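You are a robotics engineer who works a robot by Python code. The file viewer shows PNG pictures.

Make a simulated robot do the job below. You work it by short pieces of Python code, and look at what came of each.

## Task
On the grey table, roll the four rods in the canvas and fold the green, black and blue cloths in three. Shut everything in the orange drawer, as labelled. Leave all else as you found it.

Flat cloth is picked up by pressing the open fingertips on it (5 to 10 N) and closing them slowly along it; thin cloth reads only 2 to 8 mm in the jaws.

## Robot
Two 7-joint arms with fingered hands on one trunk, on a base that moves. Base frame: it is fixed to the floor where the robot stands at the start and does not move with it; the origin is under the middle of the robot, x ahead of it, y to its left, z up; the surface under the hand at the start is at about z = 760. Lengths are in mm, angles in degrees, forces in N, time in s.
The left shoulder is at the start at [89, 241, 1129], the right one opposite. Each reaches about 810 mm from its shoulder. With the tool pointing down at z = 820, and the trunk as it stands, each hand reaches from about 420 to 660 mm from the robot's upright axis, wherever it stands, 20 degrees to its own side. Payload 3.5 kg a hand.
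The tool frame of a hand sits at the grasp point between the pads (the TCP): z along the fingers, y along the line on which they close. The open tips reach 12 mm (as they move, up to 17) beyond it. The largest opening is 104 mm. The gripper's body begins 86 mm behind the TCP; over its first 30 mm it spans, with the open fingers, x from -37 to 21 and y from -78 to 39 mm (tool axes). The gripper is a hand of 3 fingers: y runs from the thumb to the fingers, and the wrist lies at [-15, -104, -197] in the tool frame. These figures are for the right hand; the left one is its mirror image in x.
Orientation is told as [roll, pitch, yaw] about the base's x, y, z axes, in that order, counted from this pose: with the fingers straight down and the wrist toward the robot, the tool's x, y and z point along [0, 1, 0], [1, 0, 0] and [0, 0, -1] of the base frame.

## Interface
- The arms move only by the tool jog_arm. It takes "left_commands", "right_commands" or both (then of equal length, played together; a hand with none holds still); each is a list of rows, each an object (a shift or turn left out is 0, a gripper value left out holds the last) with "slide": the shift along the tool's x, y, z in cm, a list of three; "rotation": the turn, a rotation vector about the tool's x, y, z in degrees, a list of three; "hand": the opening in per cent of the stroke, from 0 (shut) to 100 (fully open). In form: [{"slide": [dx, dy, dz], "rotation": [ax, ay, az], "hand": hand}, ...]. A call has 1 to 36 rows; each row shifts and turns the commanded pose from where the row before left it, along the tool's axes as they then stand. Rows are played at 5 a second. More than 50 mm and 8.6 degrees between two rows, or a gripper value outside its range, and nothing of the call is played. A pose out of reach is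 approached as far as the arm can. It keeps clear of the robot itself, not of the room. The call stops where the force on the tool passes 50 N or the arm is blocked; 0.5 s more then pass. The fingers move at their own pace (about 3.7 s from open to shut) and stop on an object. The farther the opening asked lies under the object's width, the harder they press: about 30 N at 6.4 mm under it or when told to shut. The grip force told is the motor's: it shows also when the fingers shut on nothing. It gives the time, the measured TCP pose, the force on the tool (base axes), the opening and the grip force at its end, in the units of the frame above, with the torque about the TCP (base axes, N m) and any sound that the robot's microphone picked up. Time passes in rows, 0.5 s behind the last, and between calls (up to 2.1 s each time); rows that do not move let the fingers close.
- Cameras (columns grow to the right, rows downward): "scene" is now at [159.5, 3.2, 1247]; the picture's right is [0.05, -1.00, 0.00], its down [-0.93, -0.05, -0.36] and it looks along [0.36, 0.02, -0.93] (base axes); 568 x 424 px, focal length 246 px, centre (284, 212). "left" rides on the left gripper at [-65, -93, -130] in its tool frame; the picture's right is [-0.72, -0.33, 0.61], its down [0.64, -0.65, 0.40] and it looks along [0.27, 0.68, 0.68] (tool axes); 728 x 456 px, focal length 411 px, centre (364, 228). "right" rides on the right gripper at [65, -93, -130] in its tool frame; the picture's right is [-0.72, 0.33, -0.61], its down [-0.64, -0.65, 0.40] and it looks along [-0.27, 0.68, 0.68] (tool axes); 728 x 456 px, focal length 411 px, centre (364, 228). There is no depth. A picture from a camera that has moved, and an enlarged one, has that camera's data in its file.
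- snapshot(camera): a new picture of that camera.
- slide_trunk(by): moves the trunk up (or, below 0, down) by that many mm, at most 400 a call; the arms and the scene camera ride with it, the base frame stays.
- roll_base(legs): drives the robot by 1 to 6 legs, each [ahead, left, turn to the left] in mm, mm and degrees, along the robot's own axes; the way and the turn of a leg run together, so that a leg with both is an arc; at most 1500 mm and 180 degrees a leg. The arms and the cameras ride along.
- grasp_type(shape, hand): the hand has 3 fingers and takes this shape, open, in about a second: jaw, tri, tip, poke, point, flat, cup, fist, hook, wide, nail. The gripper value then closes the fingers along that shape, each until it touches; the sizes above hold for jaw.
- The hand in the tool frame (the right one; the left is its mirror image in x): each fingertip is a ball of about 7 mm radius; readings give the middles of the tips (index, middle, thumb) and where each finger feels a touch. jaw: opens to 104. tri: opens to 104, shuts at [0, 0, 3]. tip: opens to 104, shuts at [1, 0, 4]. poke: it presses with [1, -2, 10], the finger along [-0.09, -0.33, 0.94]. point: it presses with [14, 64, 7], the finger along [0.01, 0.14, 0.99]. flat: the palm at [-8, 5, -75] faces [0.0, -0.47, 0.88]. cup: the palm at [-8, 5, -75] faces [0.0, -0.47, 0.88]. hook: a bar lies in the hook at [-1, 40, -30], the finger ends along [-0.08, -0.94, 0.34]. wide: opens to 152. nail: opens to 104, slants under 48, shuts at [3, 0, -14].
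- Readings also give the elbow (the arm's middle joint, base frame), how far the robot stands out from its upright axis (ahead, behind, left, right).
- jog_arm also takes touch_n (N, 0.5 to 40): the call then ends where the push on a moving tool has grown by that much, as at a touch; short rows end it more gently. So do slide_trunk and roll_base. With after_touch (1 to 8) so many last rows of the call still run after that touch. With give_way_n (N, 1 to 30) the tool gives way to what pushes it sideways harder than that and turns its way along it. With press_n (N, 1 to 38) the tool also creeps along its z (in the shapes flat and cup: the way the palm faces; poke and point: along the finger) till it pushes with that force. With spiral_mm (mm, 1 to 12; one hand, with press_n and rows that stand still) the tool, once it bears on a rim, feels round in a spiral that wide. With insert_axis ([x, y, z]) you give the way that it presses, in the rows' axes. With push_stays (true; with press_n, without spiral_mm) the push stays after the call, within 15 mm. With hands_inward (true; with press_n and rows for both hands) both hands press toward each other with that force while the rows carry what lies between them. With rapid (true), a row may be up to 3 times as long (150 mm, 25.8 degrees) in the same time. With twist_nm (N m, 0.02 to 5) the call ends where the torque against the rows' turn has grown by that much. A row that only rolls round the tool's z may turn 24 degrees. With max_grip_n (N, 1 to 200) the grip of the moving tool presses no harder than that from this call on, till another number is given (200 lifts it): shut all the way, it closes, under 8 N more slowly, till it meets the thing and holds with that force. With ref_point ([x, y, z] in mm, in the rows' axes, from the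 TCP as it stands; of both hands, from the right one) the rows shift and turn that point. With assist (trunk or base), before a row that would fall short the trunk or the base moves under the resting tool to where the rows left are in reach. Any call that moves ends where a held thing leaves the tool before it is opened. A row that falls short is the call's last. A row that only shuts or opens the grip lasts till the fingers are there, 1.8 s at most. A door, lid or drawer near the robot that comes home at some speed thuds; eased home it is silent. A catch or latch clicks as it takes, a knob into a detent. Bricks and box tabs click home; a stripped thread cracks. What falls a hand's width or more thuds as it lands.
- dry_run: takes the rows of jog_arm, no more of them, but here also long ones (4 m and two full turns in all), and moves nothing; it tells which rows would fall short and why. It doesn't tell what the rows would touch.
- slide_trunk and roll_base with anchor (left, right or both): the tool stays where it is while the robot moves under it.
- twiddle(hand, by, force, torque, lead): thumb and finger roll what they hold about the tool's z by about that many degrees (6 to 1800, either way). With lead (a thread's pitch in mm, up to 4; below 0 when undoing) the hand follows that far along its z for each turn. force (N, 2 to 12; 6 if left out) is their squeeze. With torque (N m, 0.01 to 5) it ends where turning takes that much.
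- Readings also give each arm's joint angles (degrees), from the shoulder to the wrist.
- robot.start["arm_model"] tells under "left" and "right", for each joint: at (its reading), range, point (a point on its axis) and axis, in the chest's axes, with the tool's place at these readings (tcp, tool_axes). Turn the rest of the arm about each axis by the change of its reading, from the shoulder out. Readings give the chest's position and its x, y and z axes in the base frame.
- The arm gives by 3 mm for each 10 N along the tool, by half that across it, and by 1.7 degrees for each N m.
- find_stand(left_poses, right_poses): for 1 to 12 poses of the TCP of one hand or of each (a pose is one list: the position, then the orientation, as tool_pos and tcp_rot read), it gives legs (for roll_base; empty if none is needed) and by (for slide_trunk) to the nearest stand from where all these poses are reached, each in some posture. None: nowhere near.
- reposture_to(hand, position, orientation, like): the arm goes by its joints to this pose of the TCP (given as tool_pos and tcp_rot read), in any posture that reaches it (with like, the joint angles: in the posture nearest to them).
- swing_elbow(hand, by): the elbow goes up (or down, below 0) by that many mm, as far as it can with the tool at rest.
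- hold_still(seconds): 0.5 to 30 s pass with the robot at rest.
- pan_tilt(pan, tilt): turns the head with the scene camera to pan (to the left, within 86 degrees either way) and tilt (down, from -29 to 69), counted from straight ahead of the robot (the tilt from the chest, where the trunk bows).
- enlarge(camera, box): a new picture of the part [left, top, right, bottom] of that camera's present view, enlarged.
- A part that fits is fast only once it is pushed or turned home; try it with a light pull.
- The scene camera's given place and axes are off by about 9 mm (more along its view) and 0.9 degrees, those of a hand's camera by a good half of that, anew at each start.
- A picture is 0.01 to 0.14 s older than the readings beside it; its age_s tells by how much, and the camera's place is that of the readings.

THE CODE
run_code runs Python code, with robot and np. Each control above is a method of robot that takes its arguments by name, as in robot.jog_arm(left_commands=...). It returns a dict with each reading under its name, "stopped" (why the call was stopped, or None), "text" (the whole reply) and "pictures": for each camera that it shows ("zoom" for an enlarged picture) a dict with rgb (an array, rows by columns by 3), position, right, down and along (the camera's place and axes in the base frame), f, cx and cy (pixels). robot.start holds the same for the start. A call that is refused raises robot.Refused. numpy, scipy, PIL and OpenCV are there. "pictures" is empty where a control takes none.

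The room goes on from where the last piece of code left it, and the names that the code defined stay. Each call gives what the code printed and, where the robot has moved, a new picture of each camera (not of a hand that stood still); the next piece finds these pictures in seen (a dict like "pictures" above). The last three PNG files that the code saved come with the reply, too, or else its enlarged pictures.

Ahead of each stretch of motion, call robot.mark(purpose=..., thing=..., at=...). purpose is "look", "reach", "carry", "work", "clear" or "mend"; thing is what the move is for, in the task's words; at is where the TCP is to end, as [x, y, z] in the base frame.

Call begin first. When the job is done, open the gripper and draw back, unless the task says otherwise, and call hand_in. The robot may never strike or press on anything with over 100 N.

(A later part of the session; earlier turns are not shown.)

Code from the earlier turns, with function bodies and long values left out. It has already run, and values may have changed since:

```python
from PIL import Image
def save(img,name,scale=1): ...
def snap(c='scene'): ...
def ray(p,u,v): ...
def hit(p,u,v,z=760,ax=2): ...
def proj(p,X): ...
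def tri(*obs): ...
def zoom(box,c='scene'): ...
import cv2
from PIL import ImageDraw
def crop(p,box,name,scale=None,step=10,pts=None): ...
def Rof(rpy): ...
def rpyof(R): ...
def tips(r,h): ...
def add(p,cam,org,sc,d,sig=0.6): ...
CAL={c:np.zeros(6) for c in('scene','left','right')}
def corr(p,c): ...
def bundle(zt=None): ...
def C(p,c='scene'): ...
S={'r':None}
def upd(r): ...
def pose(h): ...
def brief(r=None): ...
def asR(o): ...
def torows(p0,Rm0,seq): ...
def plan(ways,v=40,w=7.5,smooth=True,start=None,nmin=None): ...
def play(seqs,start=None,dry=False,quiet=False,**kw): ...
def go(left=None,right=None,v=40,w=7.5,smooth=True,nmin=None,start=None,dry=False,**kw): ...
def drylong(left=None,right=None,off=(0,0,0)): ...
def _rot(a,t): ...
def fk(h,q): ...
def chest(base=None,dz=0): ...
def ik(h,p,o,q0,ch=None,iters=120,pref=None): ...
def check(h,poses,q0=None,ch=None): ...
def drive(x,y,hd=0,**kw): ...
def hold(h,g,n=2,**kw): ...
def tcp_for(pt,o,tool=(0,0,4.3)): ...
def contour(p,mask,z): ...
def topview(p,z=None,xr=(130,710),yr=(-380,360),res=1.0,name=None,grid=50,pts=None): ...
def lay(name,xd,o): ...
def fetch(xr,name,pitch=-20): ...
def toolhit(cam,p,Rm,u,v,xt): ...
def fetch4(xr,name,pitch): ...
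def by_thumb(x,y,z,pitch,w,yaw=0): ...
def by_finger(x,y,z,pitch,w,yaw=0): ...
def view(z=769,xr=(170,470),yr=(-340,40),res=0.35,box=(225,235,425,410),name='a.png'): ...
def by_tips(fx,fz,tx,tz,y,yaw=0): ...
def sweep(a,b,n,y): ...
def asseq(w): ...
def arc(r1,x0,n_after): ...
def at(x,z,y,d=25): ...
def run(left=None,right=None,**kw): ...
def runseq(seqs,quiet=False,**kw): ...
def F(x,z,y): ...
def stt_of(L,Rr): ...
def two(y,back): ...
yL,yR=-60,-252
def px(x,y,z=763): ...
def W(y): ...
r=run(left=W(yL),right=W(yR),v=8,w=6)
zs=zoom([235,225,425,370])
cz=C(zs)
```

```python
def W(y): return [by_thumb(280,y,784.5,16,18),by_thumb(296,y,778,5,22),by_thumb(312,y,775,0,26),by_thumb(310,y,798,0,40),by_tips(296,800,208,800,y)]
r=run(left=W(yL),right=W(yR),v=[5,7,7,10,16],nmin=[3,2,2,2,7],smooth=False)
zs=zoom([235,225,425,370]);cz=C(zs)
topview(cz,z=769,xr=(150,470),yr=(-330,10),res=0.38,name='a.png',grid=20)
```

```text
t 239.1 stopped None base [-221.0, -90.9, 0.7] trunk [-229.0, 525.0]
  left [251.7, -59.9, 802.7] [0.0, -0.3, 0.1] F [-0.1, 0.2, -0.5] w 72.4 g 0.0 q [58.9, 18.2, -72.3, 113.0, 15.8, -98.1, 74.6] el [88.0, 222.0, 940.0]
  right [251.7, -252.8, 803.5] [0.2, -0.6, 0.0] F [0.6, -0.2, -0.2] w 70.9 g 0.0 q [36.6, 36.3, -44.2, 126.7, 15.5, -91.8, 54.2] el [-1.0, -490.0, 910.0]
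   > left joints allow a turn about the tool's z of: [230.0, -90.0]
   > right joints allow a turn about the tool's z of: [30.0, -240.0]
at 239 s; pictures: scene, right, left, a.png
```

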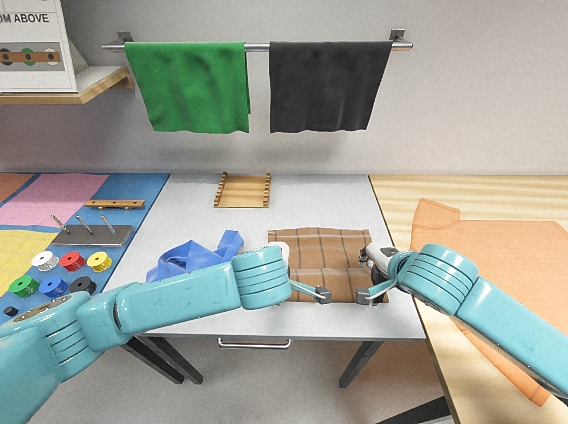

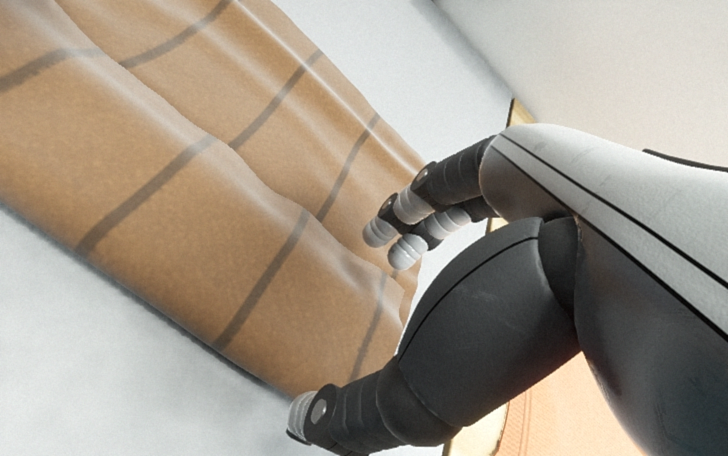

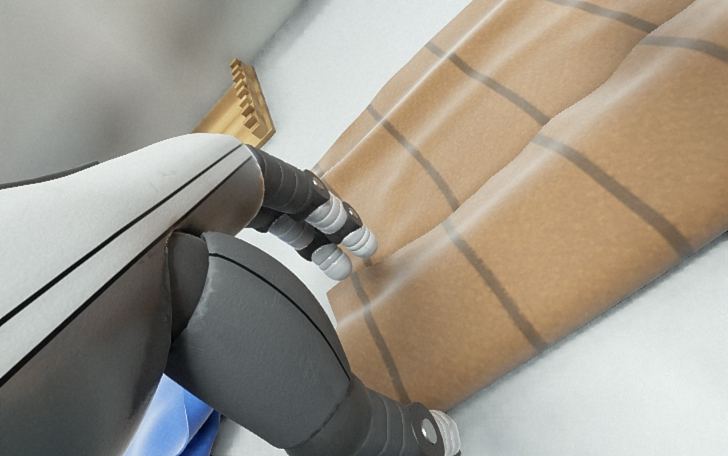

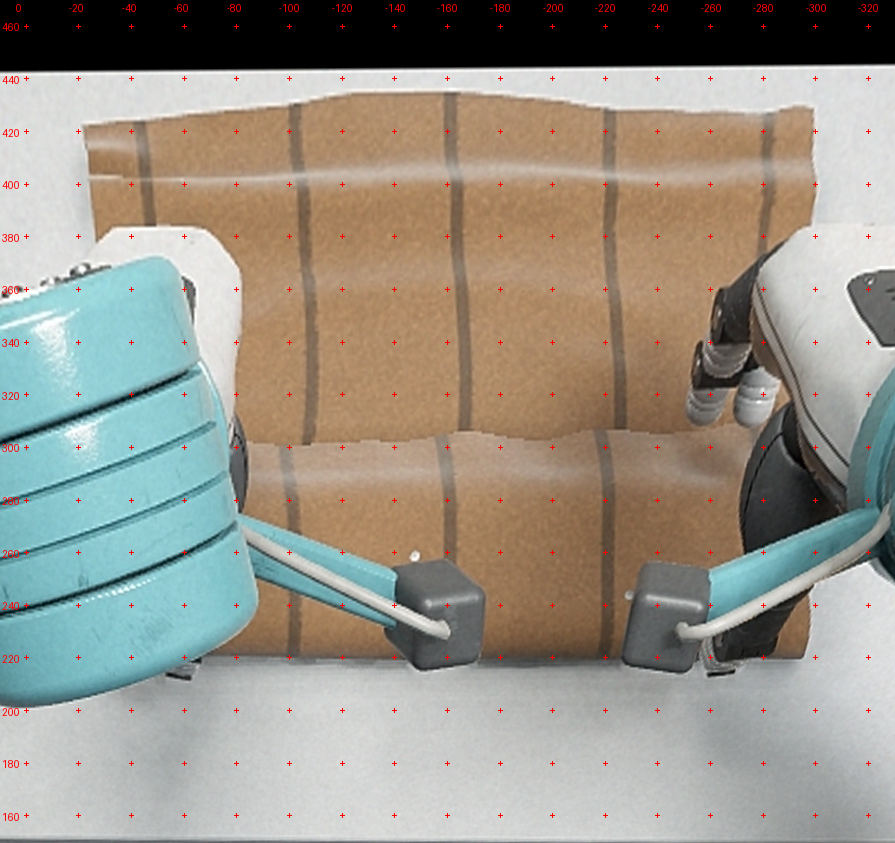

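```python
robot.mark(purpose='work',thing='tuck the canvas round the rods',at=[240,yL,774])
def W(y): return [at(262,797,y,32),at(262,782.6,y,32),at(232,782.6,y,32),at(233,797,y,40),by_tips(281,795,196,793,y)]
r=run(left=W(yL),right=W(yR),v=[10,7,5,8,12],nmin=[7,1,1,2,7],smooth=False,max_grip_n=10)
zs=zoom([235,225,425,370]);cz=C(zs)
topview(cz,z=769,xr=(150,470),yr=(-330,10),res=0.38,name='a.png',grid=20)
```

```text
t 244.4 stopped None base [-221.0, -90.9, 0.7] trunk [-229.0, 525.0]
  left [239.0, -59.4, 797.8] [0.1, -1.7, -0.4] F [0.0, 0.5, -0.6] w 69.0 g 0.1 q [57.6, 19.0, -74.1, 115.8, 13.0, -98.9, 76.0] el [83.0, 226.0, 934.0]
  right [238.8, -251.8, 798.2] [-0.3, -1.5, 0.0] F [0.5, -0.2, 0.2] w 67.3 g 0.0 q [34.9, 37.3, -45.9, 129.2, 12.8, -91.9, 55.9] el [-9.0, -494.0, 908.0]
   > left joints allow a turn about the tool's z of: [240.0, -20.0]
   > right joints allow a turn about the tool's z of: [30.0, -240.0]
at 244 s; pictures: scene, right, left, a.png
```

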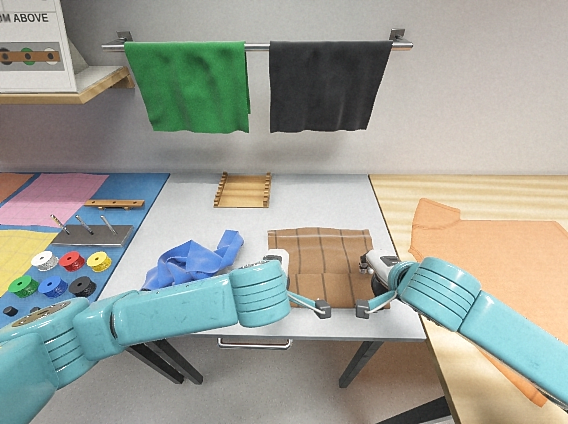

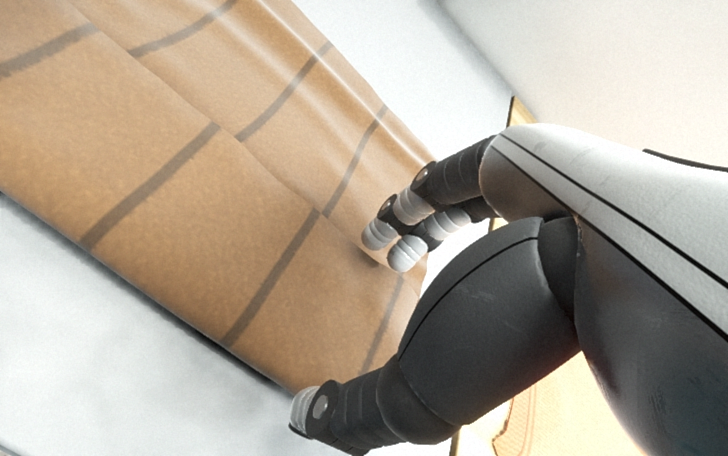

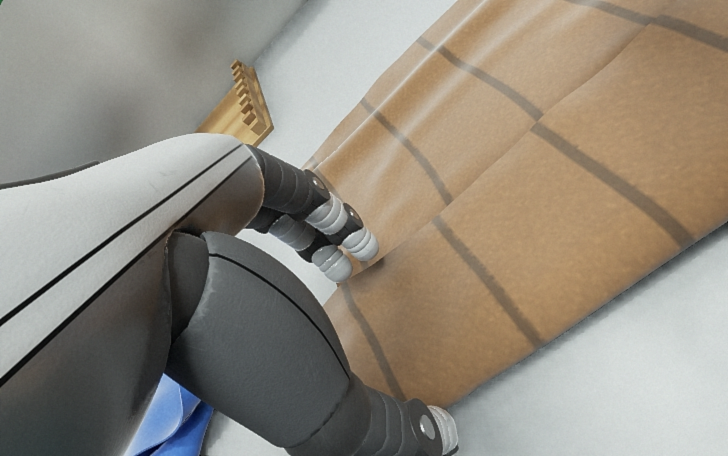

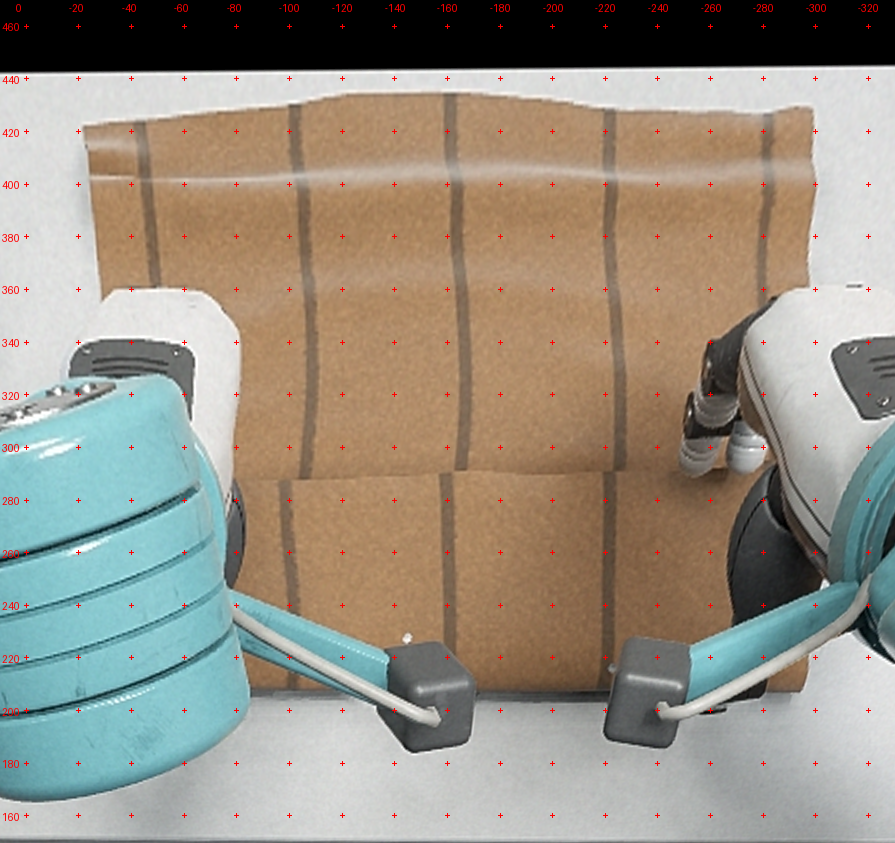

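```python
brief()
ps=snap('scene'); pl=snap('left'); pr=snap('right')
Image.fromarray(ps['rgb']).resize((1136,848),Image.LANCZOS).save('s.png')
Image.fromarray(pl['rgb']).save('l.png'); Image.fromarray(pr['rgb']).save('r.png')
```

```text
t 244.4 stopped None base [-221.0, -90.9, 0.7] trunk [-229.0, 525.0]
  left [239.0, -59.4, 797.8] [0.1, -1.7, -0.4] F [0.0, 0.5, -0.6] w 69.0 g 0.1 q [57.6, 19.0, -74.1, 115.8, 13.0, -98.9, 76.0] el [83.0, 226.0, 934.0]
  right [238.8, -251.8, 798.2] [-0.3, -1.5, 0.0] F [0.5, -0.2, 0.2] w 67.3 g 0.0 q [34.9, 37.3, -45.9, 129.2, 12.8, -91.9, 55.9] el [-9.0, -494.0, 908.0]
   > left joints allow a turn about the tool's z of: [240.0, -20.0]
   > right joints allow a turn about the tool's z of: [30.0, -240.0]
at 244 s; pictures: s.png, l.png, r.png
```

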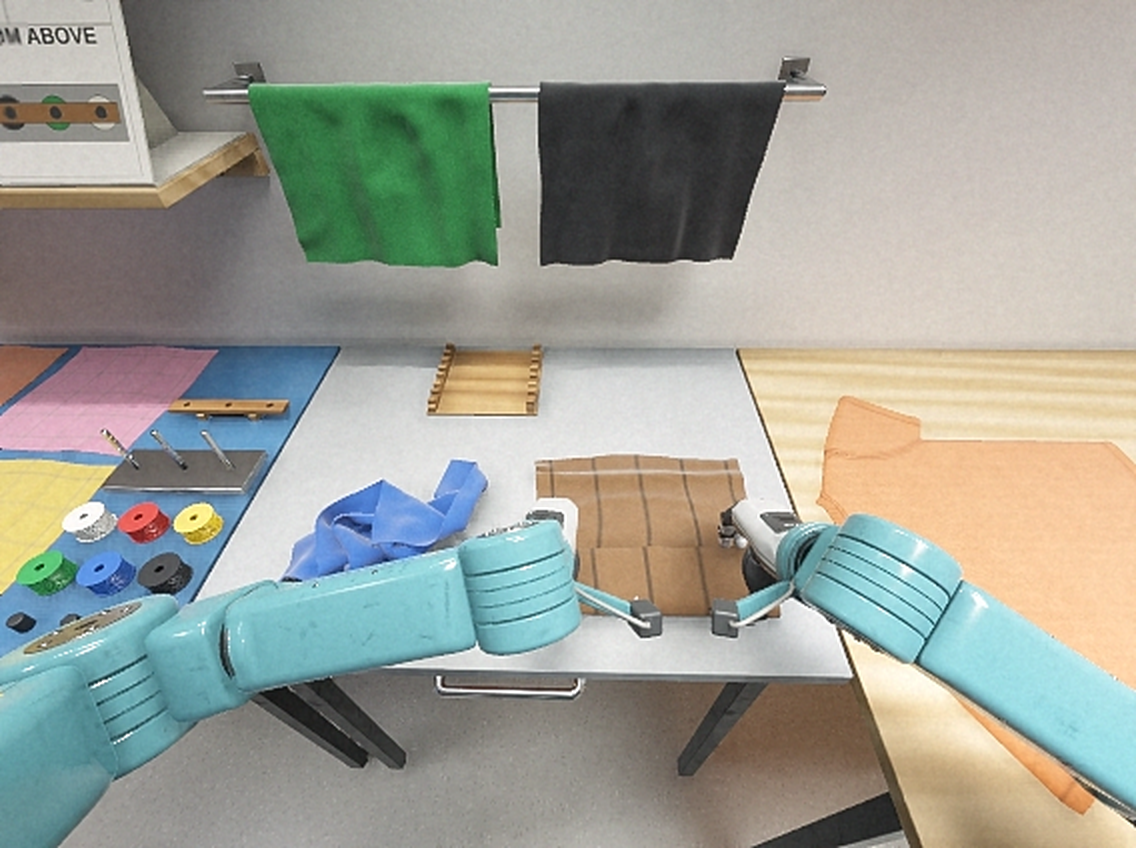

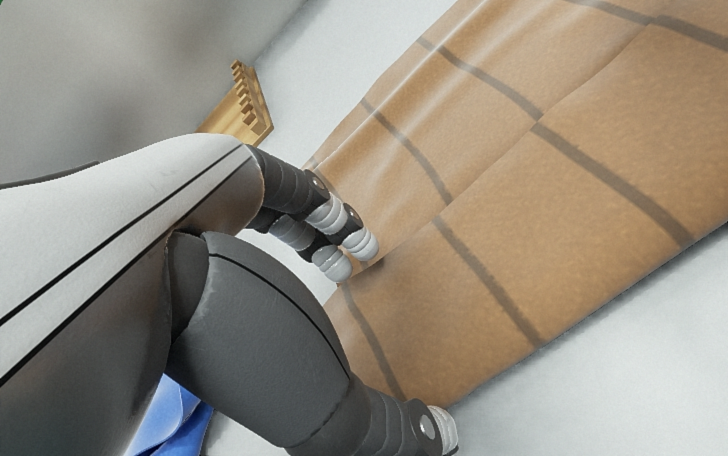

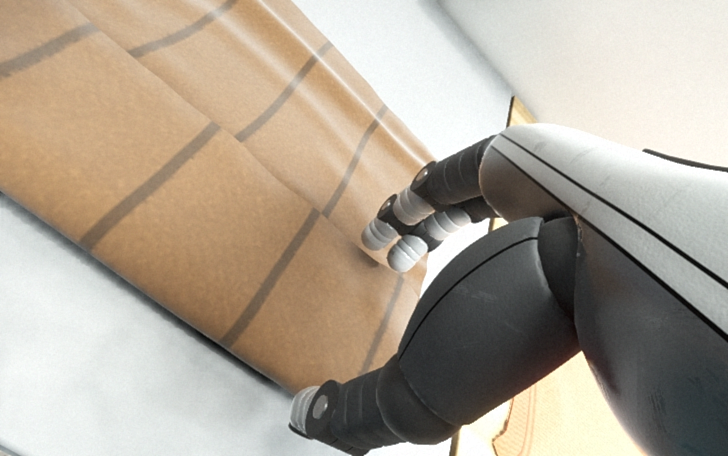

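```python
print(S['r']['text'])
zs=view()
```

```text
t: 244.4
left_tool_pos: [239.0, -59.4, 797.8]
left_tcp_rot: [0.1, -1.7, -0.4]
left_ft_force: [0.0, 0.5, -0.6]
left_wrist_torque: [-0.09, -0.07, -0.03]
left_width: 69.0
left_grip_force: 0.1
left_shape: jaw
left_fingertips: [[-6.2, 40.7, 4.0], [10.8, 42.1, 4.2], [0.1, -43.3, 2.5]]
left_joint angles: [57.6, 19.0, -74.1, 115.8, 13.0, -98.9, 76.0]
left_elbow: [83.0, 226.0, 934.0]
right_tool_pos: [238.8, -251.8, 798.2]
right_tcp_rot: [-0.3, -1.5, 0.0]
right_ft_force: [0.5, -0.2, 0.2]
right_wrist_torque: [0.0, 0.11, 0.03]
right_width: 67.3
right_grip_force: 0.0
right_shape: jaw
right_fingertips: [[5.6, 41.4, 4.4], [-11.2, 42.0, 3.5], [0.3, -42.9, 3.1]]
right_joint angles: [34.9, 37.3, -45.9, 129.2, 12.8, -91.9, 55.9]
right_elbow: [-9.0, -494.0, 908.0]
left joints allow a turn about the tool's z of: [240.0, -20.0]
right joints allow a turn about the tool's z of: [30.0, -240.0]
trunk travel left (down, up): [-229.0, 525.0]
robot x, y, heading: [-221.0, -90.9, 0.7]
stands out: [530.0, 240.0, 370.0, 480.0]
chest position: [-152.9, -88.7, 1134.6]
chest axes: [[0.9814, 0.0096, -0.1917], [-0.0098, 1.0, 0.0], [0.1917, 0.0019, 0.9815]]
head pan, tilt: [0.1, 45.0]
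at 244 s; pictures: a.png
```

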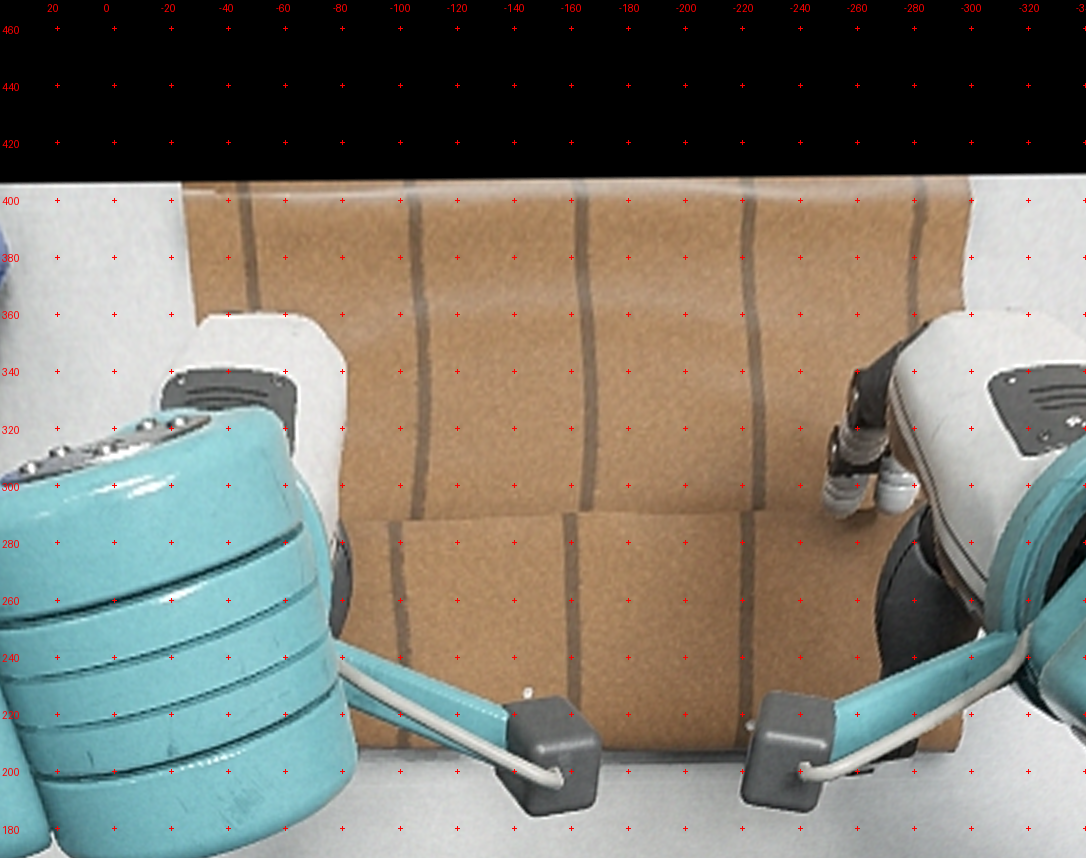

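```python
zl=zoom([330,20,728,270],'left'); zr=zoom([0,20,398,270],'right')
print(zl['rgb'].shape, zl['f'])
crop(zl,(0,0,zl['rgb'].shape[1],zl['rgb'].shape[0]),'a.png',scale=1,step=50)
crop(zr,(0,0,zr['rgb'].shape[1],zr['rgb'].shape[0]),'b.png',scale=1,step=50)
crop(zs,(0,0,zs['rgb'].shape[1],zs['rgb'].shape[0]),'c.png',scale=1,step=50)
```

```text
(456, 728, 3) 749.7
a.png (0, 0, 728, 456) scale 1
b.png (0, 0, 728, 456) scale 1
c.png (0, 0, 568, 424) scale 1
at 244 s; pictures: a.png, b.png, c.png
```

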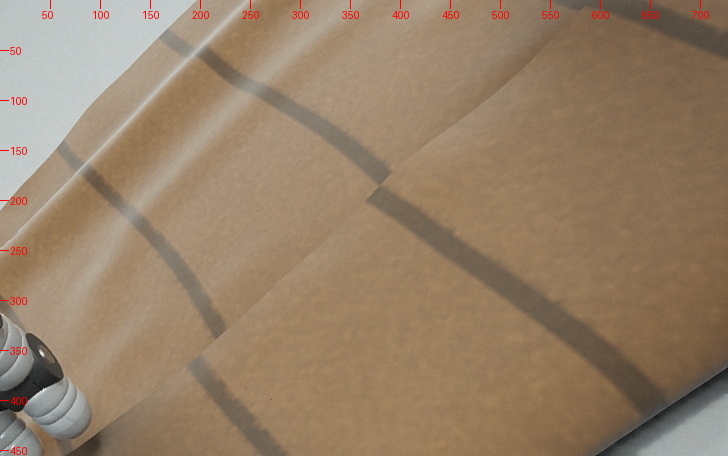

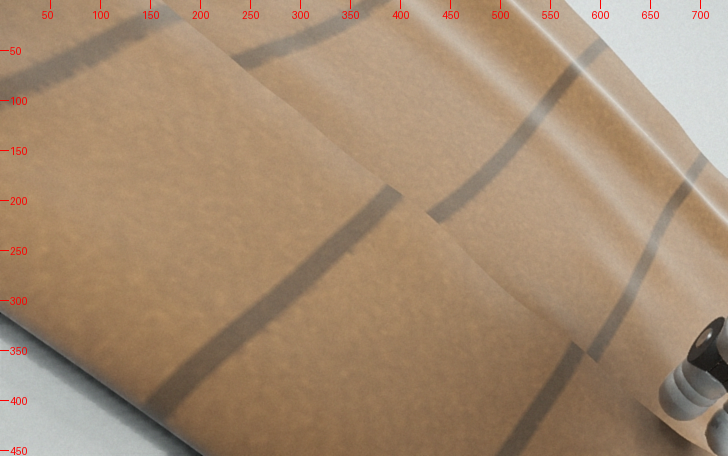

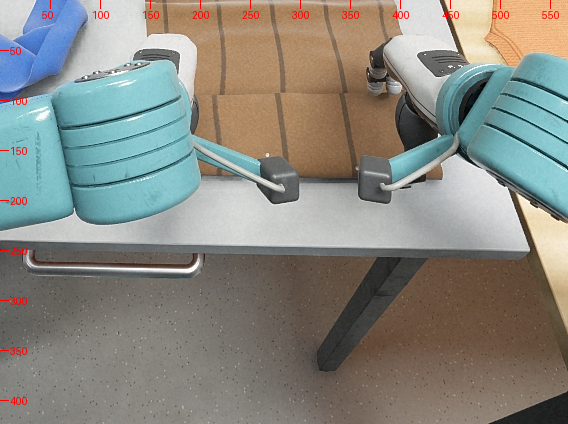

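```python
print(CAL.keys())
L=C(zl,'left');Rr=C(zr,'right');Sc=C(zs)
print(tri((L,373,193),(Rr,395,189)))
print(tri((L,373,193),(Rr,395,189),(Sc,283,94)))
print(tri((L,194,364),(Rr,160,4),(Sc,221,96)))
print(tri((Rr,577,346),(Sc,344,95)))
for z in (765,770,775,780): print(z,hit(L,194,364,z),hit(Rr,577,346,z),hit(L,373,193,z),hit(Rr,395,189,z))
```

```text
dict_keys(['scene', 'left', 'right'])
(array([ 286.1, -157.6,  776.2]), [array([0.5, 0.5]), array([ 0.5, -0.6])])
(array([ 281.5, -159.2,  781.5]), [array([10. , -8.6]), array([3.8, 0.4]), array([-3.7,  0.5])])
(array([ 273.8, -101.2,  786.3]), [array([ 7.1, -8.5]), array([ 5.6, -6. ]), array([-2.8,  2.4])])
(array([ 279.4, -218.1,  784.3]), [array([4.2, 1.6]), array([-1.2,  0.4])])
765 [292.1 -94.9 765. ] [ 297.5 -221.3  765. ] [ 296.6 -160.3  765. ] [ 296.6 -155.4  765. ]
770 [287.7 -95.8 770. ] [ 292.7 -220.2  770. ] [ 292.  -159.1  770. ] [ 291.8 -156.4  770. ]
775 [283.2 -96.6 775. ] [ 287.9 -219.1  775. ] [ 287.5 -157.9  775. ] [ 287.  -157.3  775. ]
780 [278.8 -97.5 780. ] [ 283.  -217.9  780. ] [ 282.9 -156.7  780. ] [ 282.2 -158.3  780. ]
at 244 s; pictures: none, as the robot has not moved
```

```python
def W1(y):
    return [by_finger(252,y,793,-1,69),by_finger(247,y,783,-1,69),by_finger(269,y,783,-1,69),by_finger(273,y,789,-1,69),
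            by_finger(290.5,y,788,-2,69),by_tips(290.5,771.3,206.5,768.6,y)]
robot.mark(purpose='work',thing='canvas flap over the four rods',at=[249,-156,773])
r=run(left=W1(yL),right=W1(yR),v=[16,6,8,6,10,7],smooth=False)
for h in('left','right'): print(h,np.round(tips(r,h),1))
```

```text
t 247.3 stopped None base [-221.0, -90.9, 0.7] trunk [-229.0, 525.0]
  left [248.9, -60.2, 773.6] [-0.3, -2.4, 0.3] F [0.1, 0.5, 0.2] w 68.4 g 0.2 q [56.9, 19.2, -76.4, 111.7, 10.8, -94.0, 77.7] el [79.0, 227.0, 931.0]
  right [248.5, -251.8, 772.8] [0.2, -2.2, 0.1] F [0.9, 0.3, 0.0] w 67.8 g 0.0 q [33.3, 37.5, -47.2, 124.8, 10.3, -85.5, 56.5] el [-15.9, -495.0, 905.0]
   > left joints allow a turn about the tool's z of: [240.0, -30.0]
   > right joints allow a turn about the tool's z of: [60.0, -240.0]
left [[289.8 -66.2 771.3]
 [291.1 -49.2 771.1]
 [207.2 -61.2 769.2]]
right [[ 290.  -246.1  770. ]
 [ 289.2 -261.8  769.8]
 [ 205.8 -251.6  768.1]]
at 247 s; pictures: scene, right, left
```

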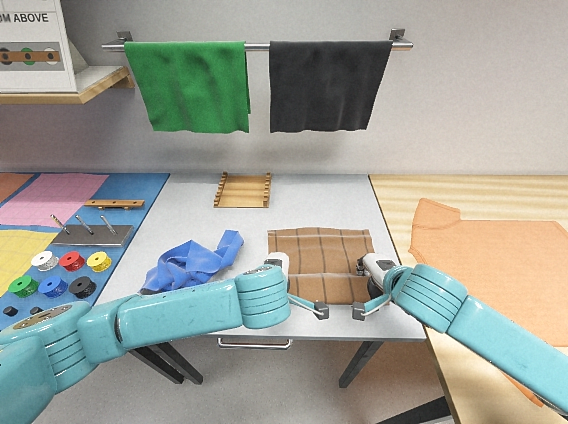

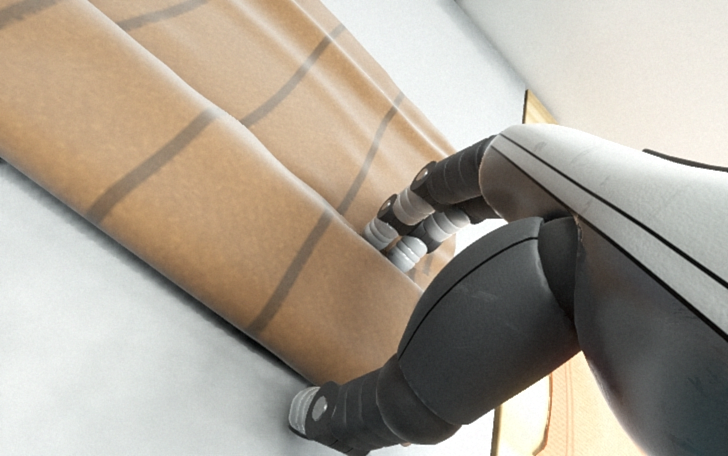

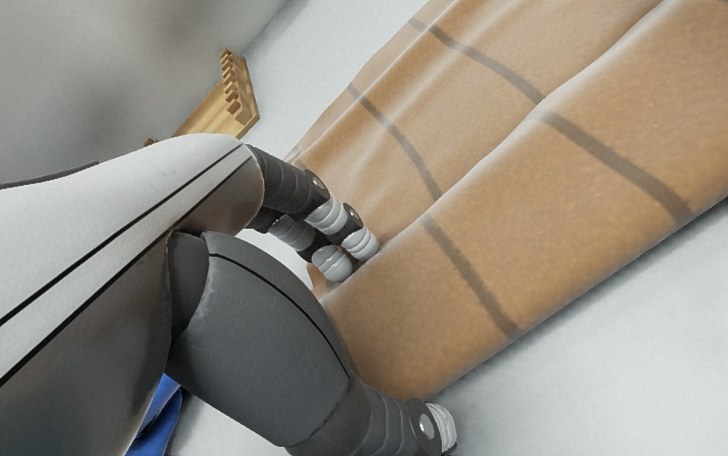

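```python
zs=view(z=769,xr=(170,400),box=(245,225,405,345))
zl=zoom([280,150,480,350],'left'); zr=zoom([280,150,480,350],'right')
Image.fromarray(zl['rgb']).save('b.png');Image.fromarray(zr['rgb']).save('c.png')
```

```text
at 247 s; pictures: a.png, b.png, c.png
```

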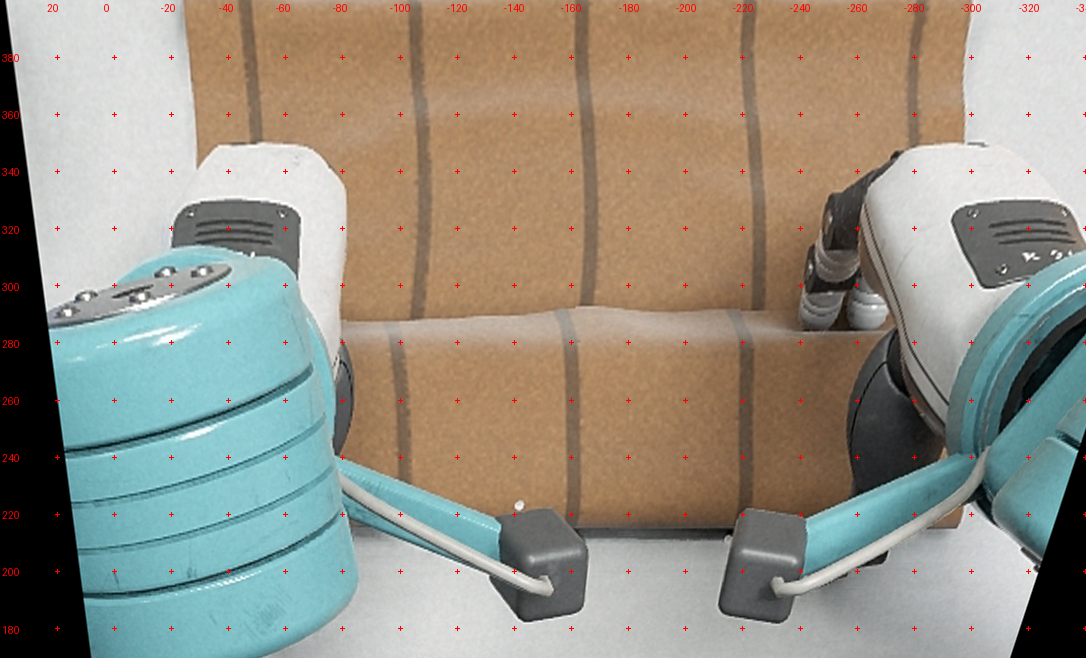

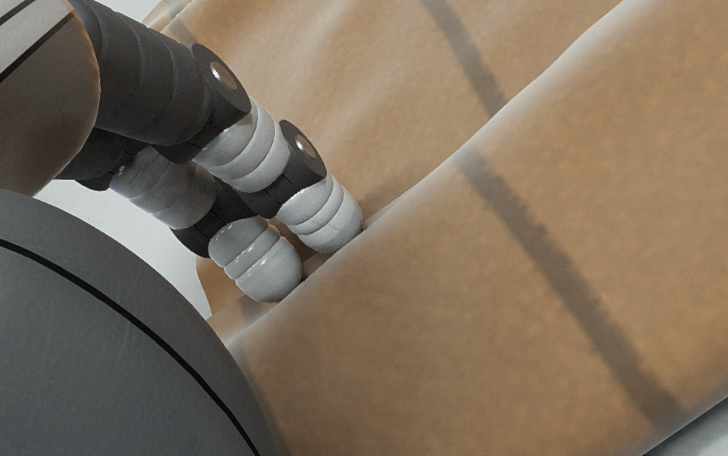

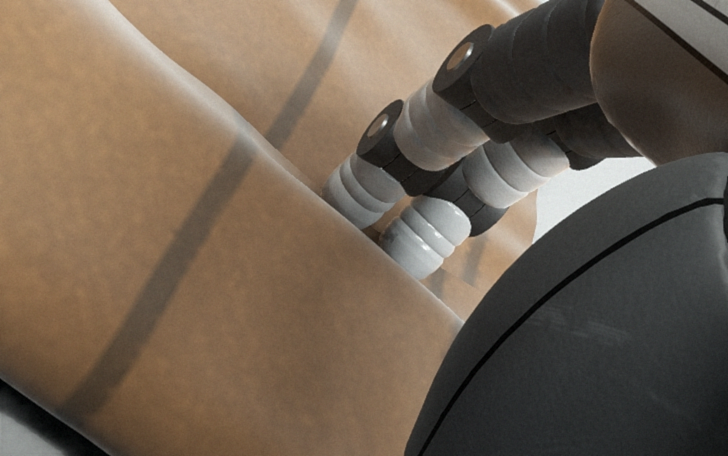

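```python
robot.mark(purpose='work',thing='canvas with the four rods',at=[248,-156,780])
def W2(y,h):
    p,R=pose(h)
    return [(p,[0,-2.2,0],20),(p+[0,0,6],[0,0,0],20)]
r=run(left=W2(yL,'left'),right=W2(yR,'right'),v=[3,2],nmin=[6,3],smooth=False,max_grip_n=10)
for h in('left','right'): print(h,np.round(tips(r,h),1))
def W3(y,w=56): return [by_finger(287,y,787,15,w),by_finger(286,y,780,50,w),by_finger(292,y,771.5,55,w)]
go(left=W3(yL),right=W3(yR),v=5,w=6,dry=True)
```

```text
note: stopped in row 7 (right hand): the held thing left the tool; the comma of 9
t 250.4 stopped None base [-221.0, -90.9, 0.7] trunk [-229.0, 525.0]
  left [248.5, -60.3, 779.1] [0.1, 0.1, -0.2] F [0.7, -0.5, 0.3] w 26.8 g 5.0 q [57.8, 18.7, -74.8, 111.2, 14.5, -95.1, 75.8] el [83.0, 225.0, 934.0]
  right [248.2, -251.8, 778.0] [0.0, -0.2, -0.2] F [0.9, 0.1, 1.3] w 26.2 g 5.1 q [34.7, 36.6, -46.5, 124.6, 13.0, -88.3, 55.6] el [-9.0, -491.0, 906.0]
   > left_touch: [[-6.1, 11.6, 7.0], [10.4, 12.6, 7.1], -]
   > right_touch: [[5.8, 13.0, 6.3], [-10.9, 13.6, 7.0], -]
   > left joints allow a turn about the tool's z of: [230.0, -30.0]
   > right joints allow a turn about the tool's z of: [40.0, -240.0]
left [[265.1 -66.2 776.4]
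 [265.8 -49.8 776.1]
 [229.4 -60.3 776.9]]
right [[ 266.6 -246.1  775.1]
 [ 266.1 -262.7  774.3]
 [ 228.1 -251.8  776.3]]
13 rows: every row is in reach
left fingertips at the last pose, as now bent (base frame): [[283.0, -66.0, 787.0], [283.0, -49.0, 786.0], [263.0, -60.0, 817.0]]
right fingertips at the last pose, as now bent (base frame): [[283.0, -246.0, 786.0], [282.0, -263.0, 785.0], [262.0, -252.0, 817.0]]
at 250 s; pictures: scene, right, left
```

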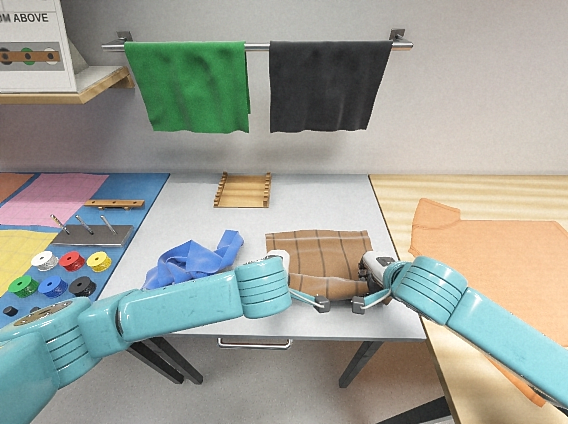

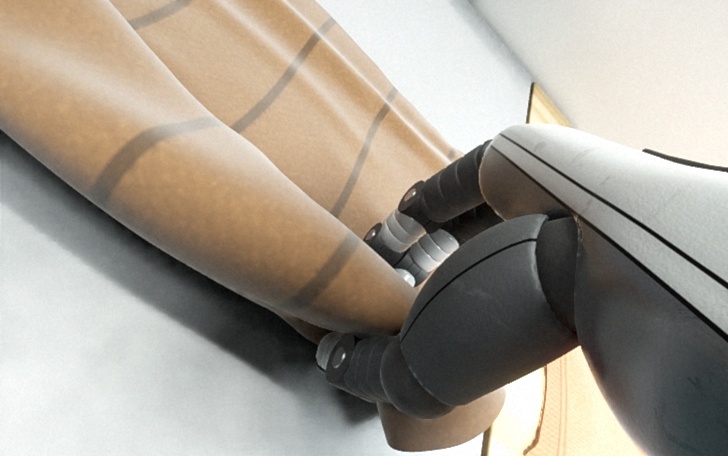

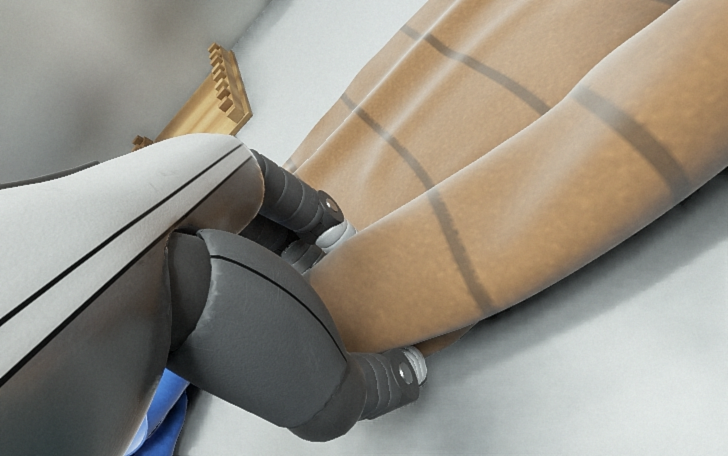

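```python
print(r['text'])
zs=view(z=785,xr=(170,450),box=(245,215,405,335))
zl=zoom([300,100,728,440],'left'); zr=zoom([200,200,560,456],'right')
Image.fromarray(zl['rgb']).save('b.png');Image.fromarray(zr['rgb']).save('c.png')
```

```text
t: 250.4
left_tool_pos: [248.5, -60.3, 779.1]
left_tcp_rot: [0.1, 0.1, -0.2]
left_ft_force: [0.7, -0.5, 0.3]
left_wrist_torque: [0.01, -0.03, 0.0]
left_width: 26.8
left_grip_force: 5.0
left_shape: jaw
left_fingertips: [[-5.8, 16.6, 2.7], [10.6, 17.3, 3.0], [-0.1, -19.1, 2.2]]
left_touch: [[-6.1, 11.6, 7.0], [10.4, 12.6, 7.1], -]
left_joint angles: [57.8, 18.7, -74.8, 111.2, 14.5, -95.1, 75.8]
left_elbow: [83.0, 225.0, 934.0]
right_tool_pos: [248.2, -251.8, 778.0]
right_tcp_rot: [0.0, -0.2, -0.2]
right_ft_force: [0.9, 0.1, 1.3]
right_wrist_torque: [-0.02, 0.03, 0.0]
right_width: 26.2
right_grip_force: 5.1
right_shape: jaw
right_fingertips: [[5.8, 18.4, 3.0], [-10.8, 17.9, 3.8], [-0.1, -20.1, 1.6]]
right_touch: [[5.8, 13.0, 6.3], [-10.9, 13.6, 7.0], -]
right_joint angles: [34.7, 36.6, -46.5, 124.6, 13.0, -88.3, 55.6]
right_elbow: [-9.0, -491.0, 906.0]
left joints allow a turn about the tool's z of: [230.0, -30.0]
right joints allow a turn about the tool's z of: [40.0, -240.0]
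trunk travel left (down, up): [-229.0, 525.0]
robot x, y, heading: [-221.0, -90.9, 0.7]
stands out: [530.0, 240.0, 370.0, 480.0]
chest position: [-153.0, -88.7, 1134.6]
chest axes: [[0.9814, 0.0096, -0.1917], [-0.0098, 1.0, 0.0], [0.1917, 0.0019, 0.9814]]
head pan, tilt: [0.1, 45.0]
at 253 s; pictures: a.png, b.png, c.png
```

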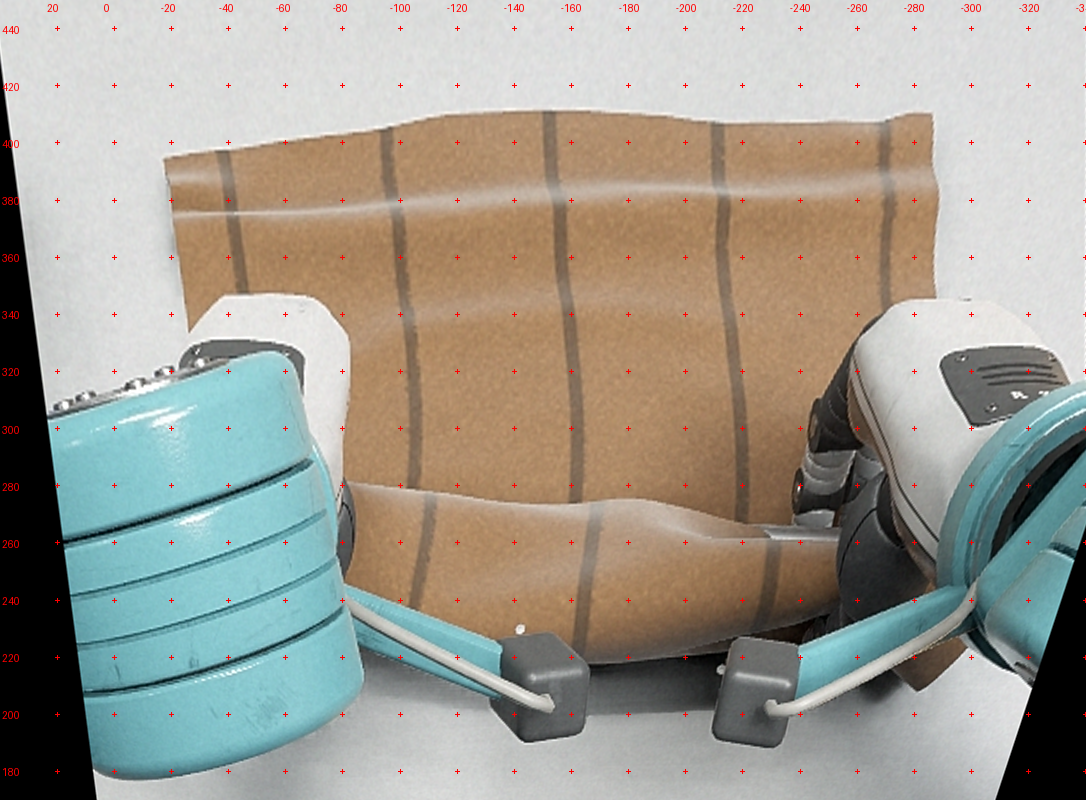

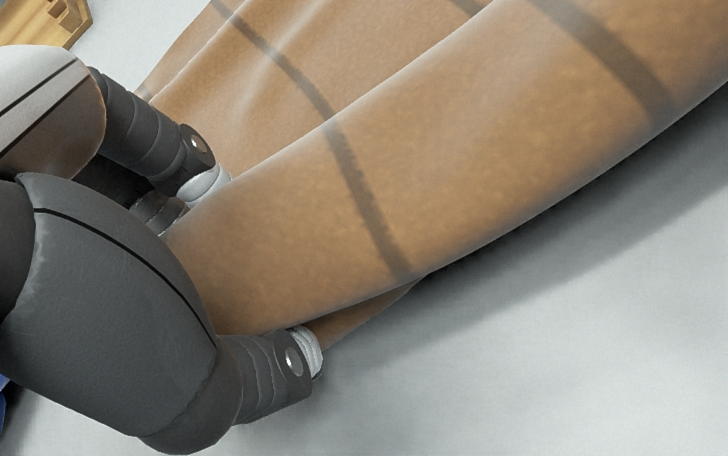

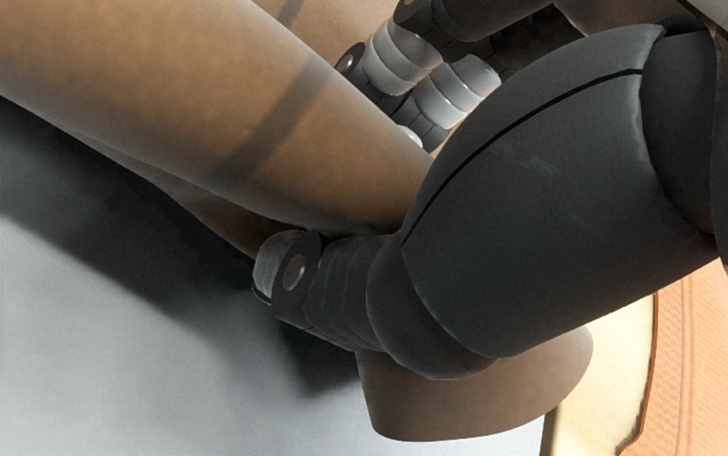

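```python
z1=zoom([325,250,405,310]); z2=zoom([255,245,345,312])
Image.fromarray(z1['rgb']).resize((1136,848),Image.BICUBIC).save('a.png')
Image.fromarray(z2['rgb']).resize((1136,848),Image.BICUBIC).save('b.png')
z3=zoom([330,200,470,320],'right');Image.fromarray(z3['rgb']).save('c.png')
```

```text
at 257 s; pictures: a.png, b.png, c.png
```

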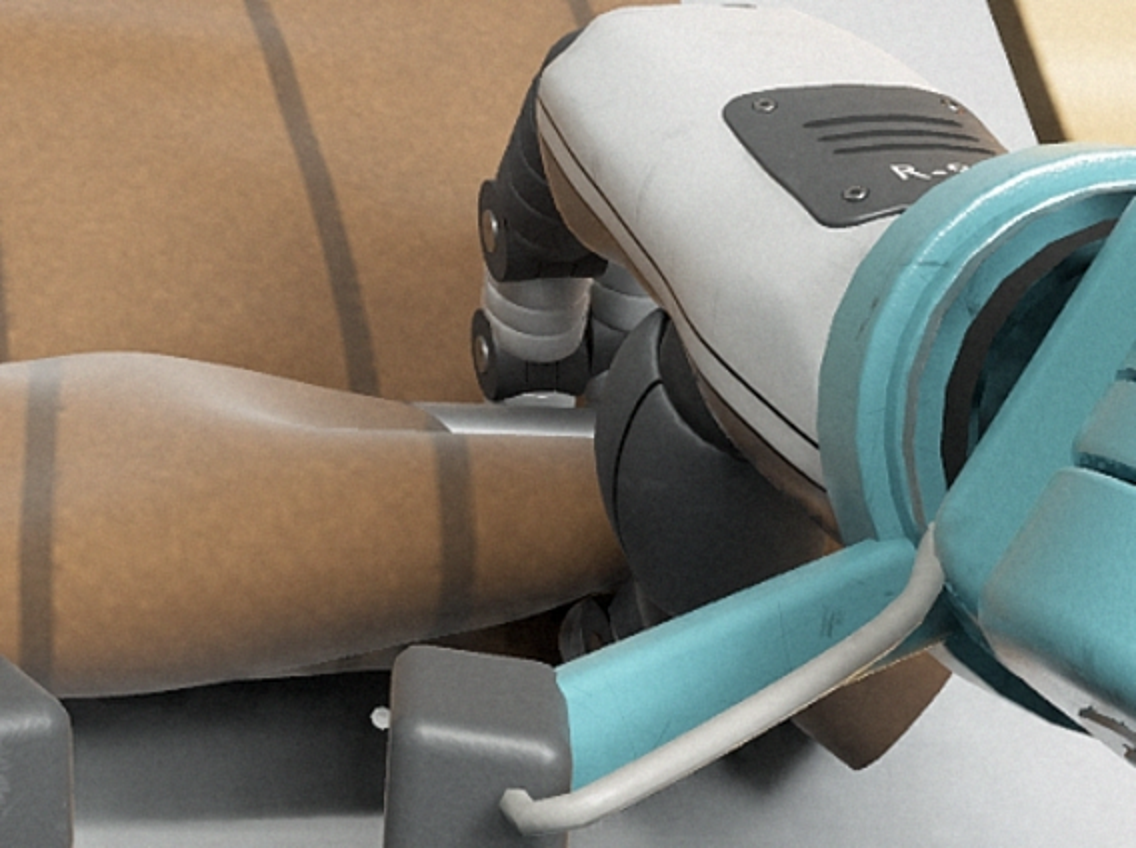

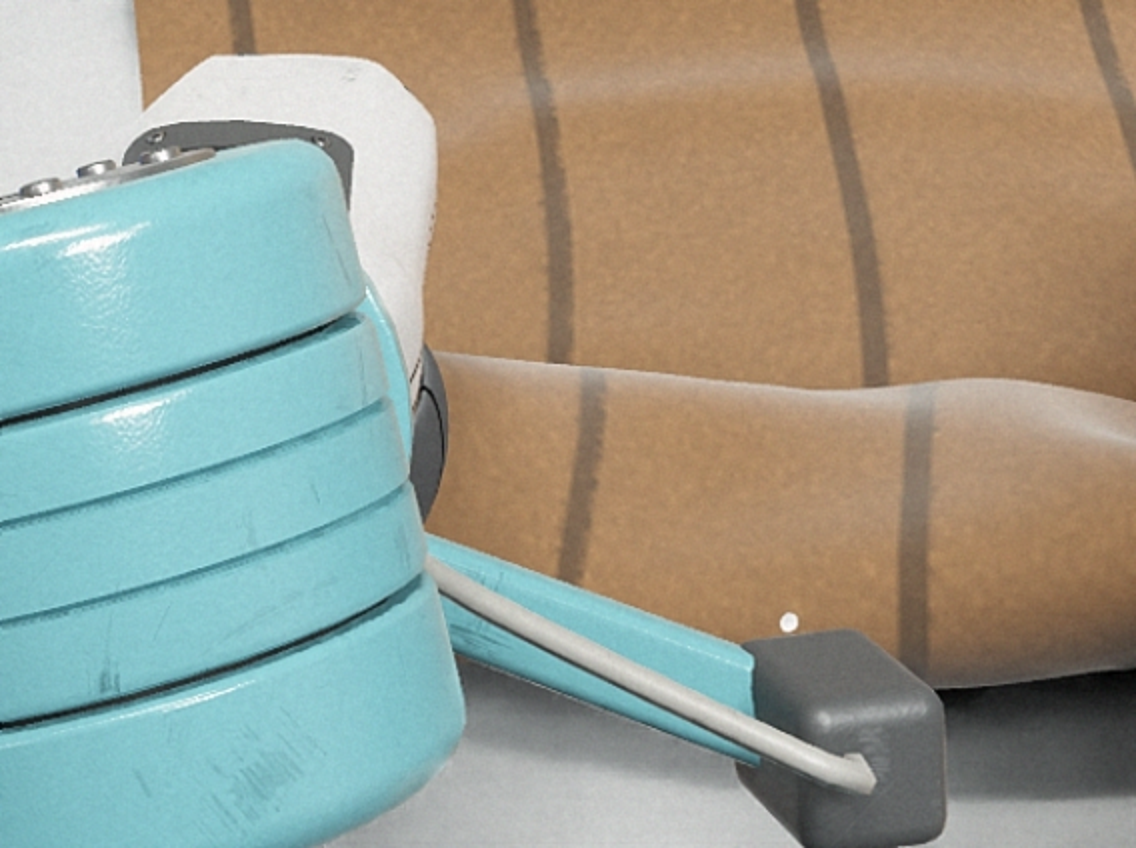

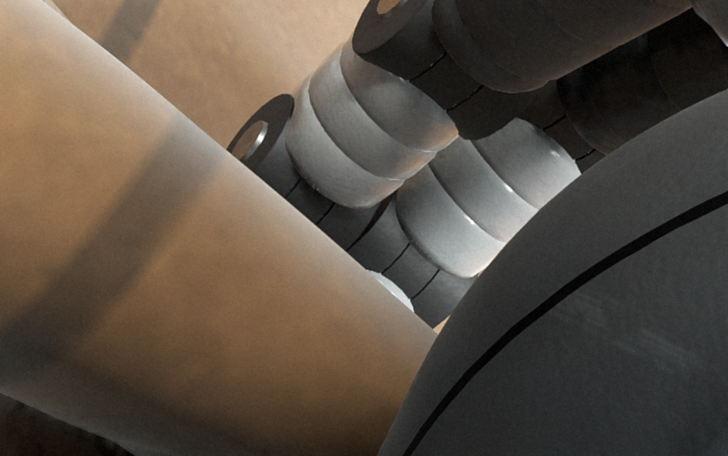

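```python
pl=C(snap('left'),'left');pr=C(snap('right'),'right')
def epi(p,angs,ts):
    # sample image on rays: angle from vertical in x-z plane, t=dy per unit length in that plane
    A,T=np.meshgrid(np.radians(angs),ts,indexing='ij');D=np.stack([np.sin(A),T,-np.cos(A)],-1);zz=D@p['along']
    u=p['cx']+p['f']*(D@p['right'])/zz-.5;v=p['cy']+p['f']*(D@p['down'])/zz-.5
    return cv2.remap(np.asarray(p['rgb']).astype(np.uint8),u.astype(np.float32),v.astype(np.float32),cv2.INTER_LINEAR)
angs=np.arange(65,10,-0.1);ts=np.arange(0.8,-0.8,-0.003)
EL=epi(pl,angs,ts);ER=epi(pr,angs,ts)
im=Image.fromarray(np.hstack([EL,ER]));d=ImageDraw.Draw(im)
for a in range(15,65,5): d.text((2,(65-a)*10-5),str(a),fill=(255,0,0))
for k in (0,1):
    for t in np.arange(-0.6,0.7,0.2): d.text((k*len(ts)+(0.8-t)/0.003-8,2),'%.1f'%t,fill=(255,0,0))
im.save('a.png');print(pl['position'],pr['position'])
```

```text
[ 163.  -123.6  912.3] [ 156.  -185.8  908.6]
at 259 s; pictures: a.png
```

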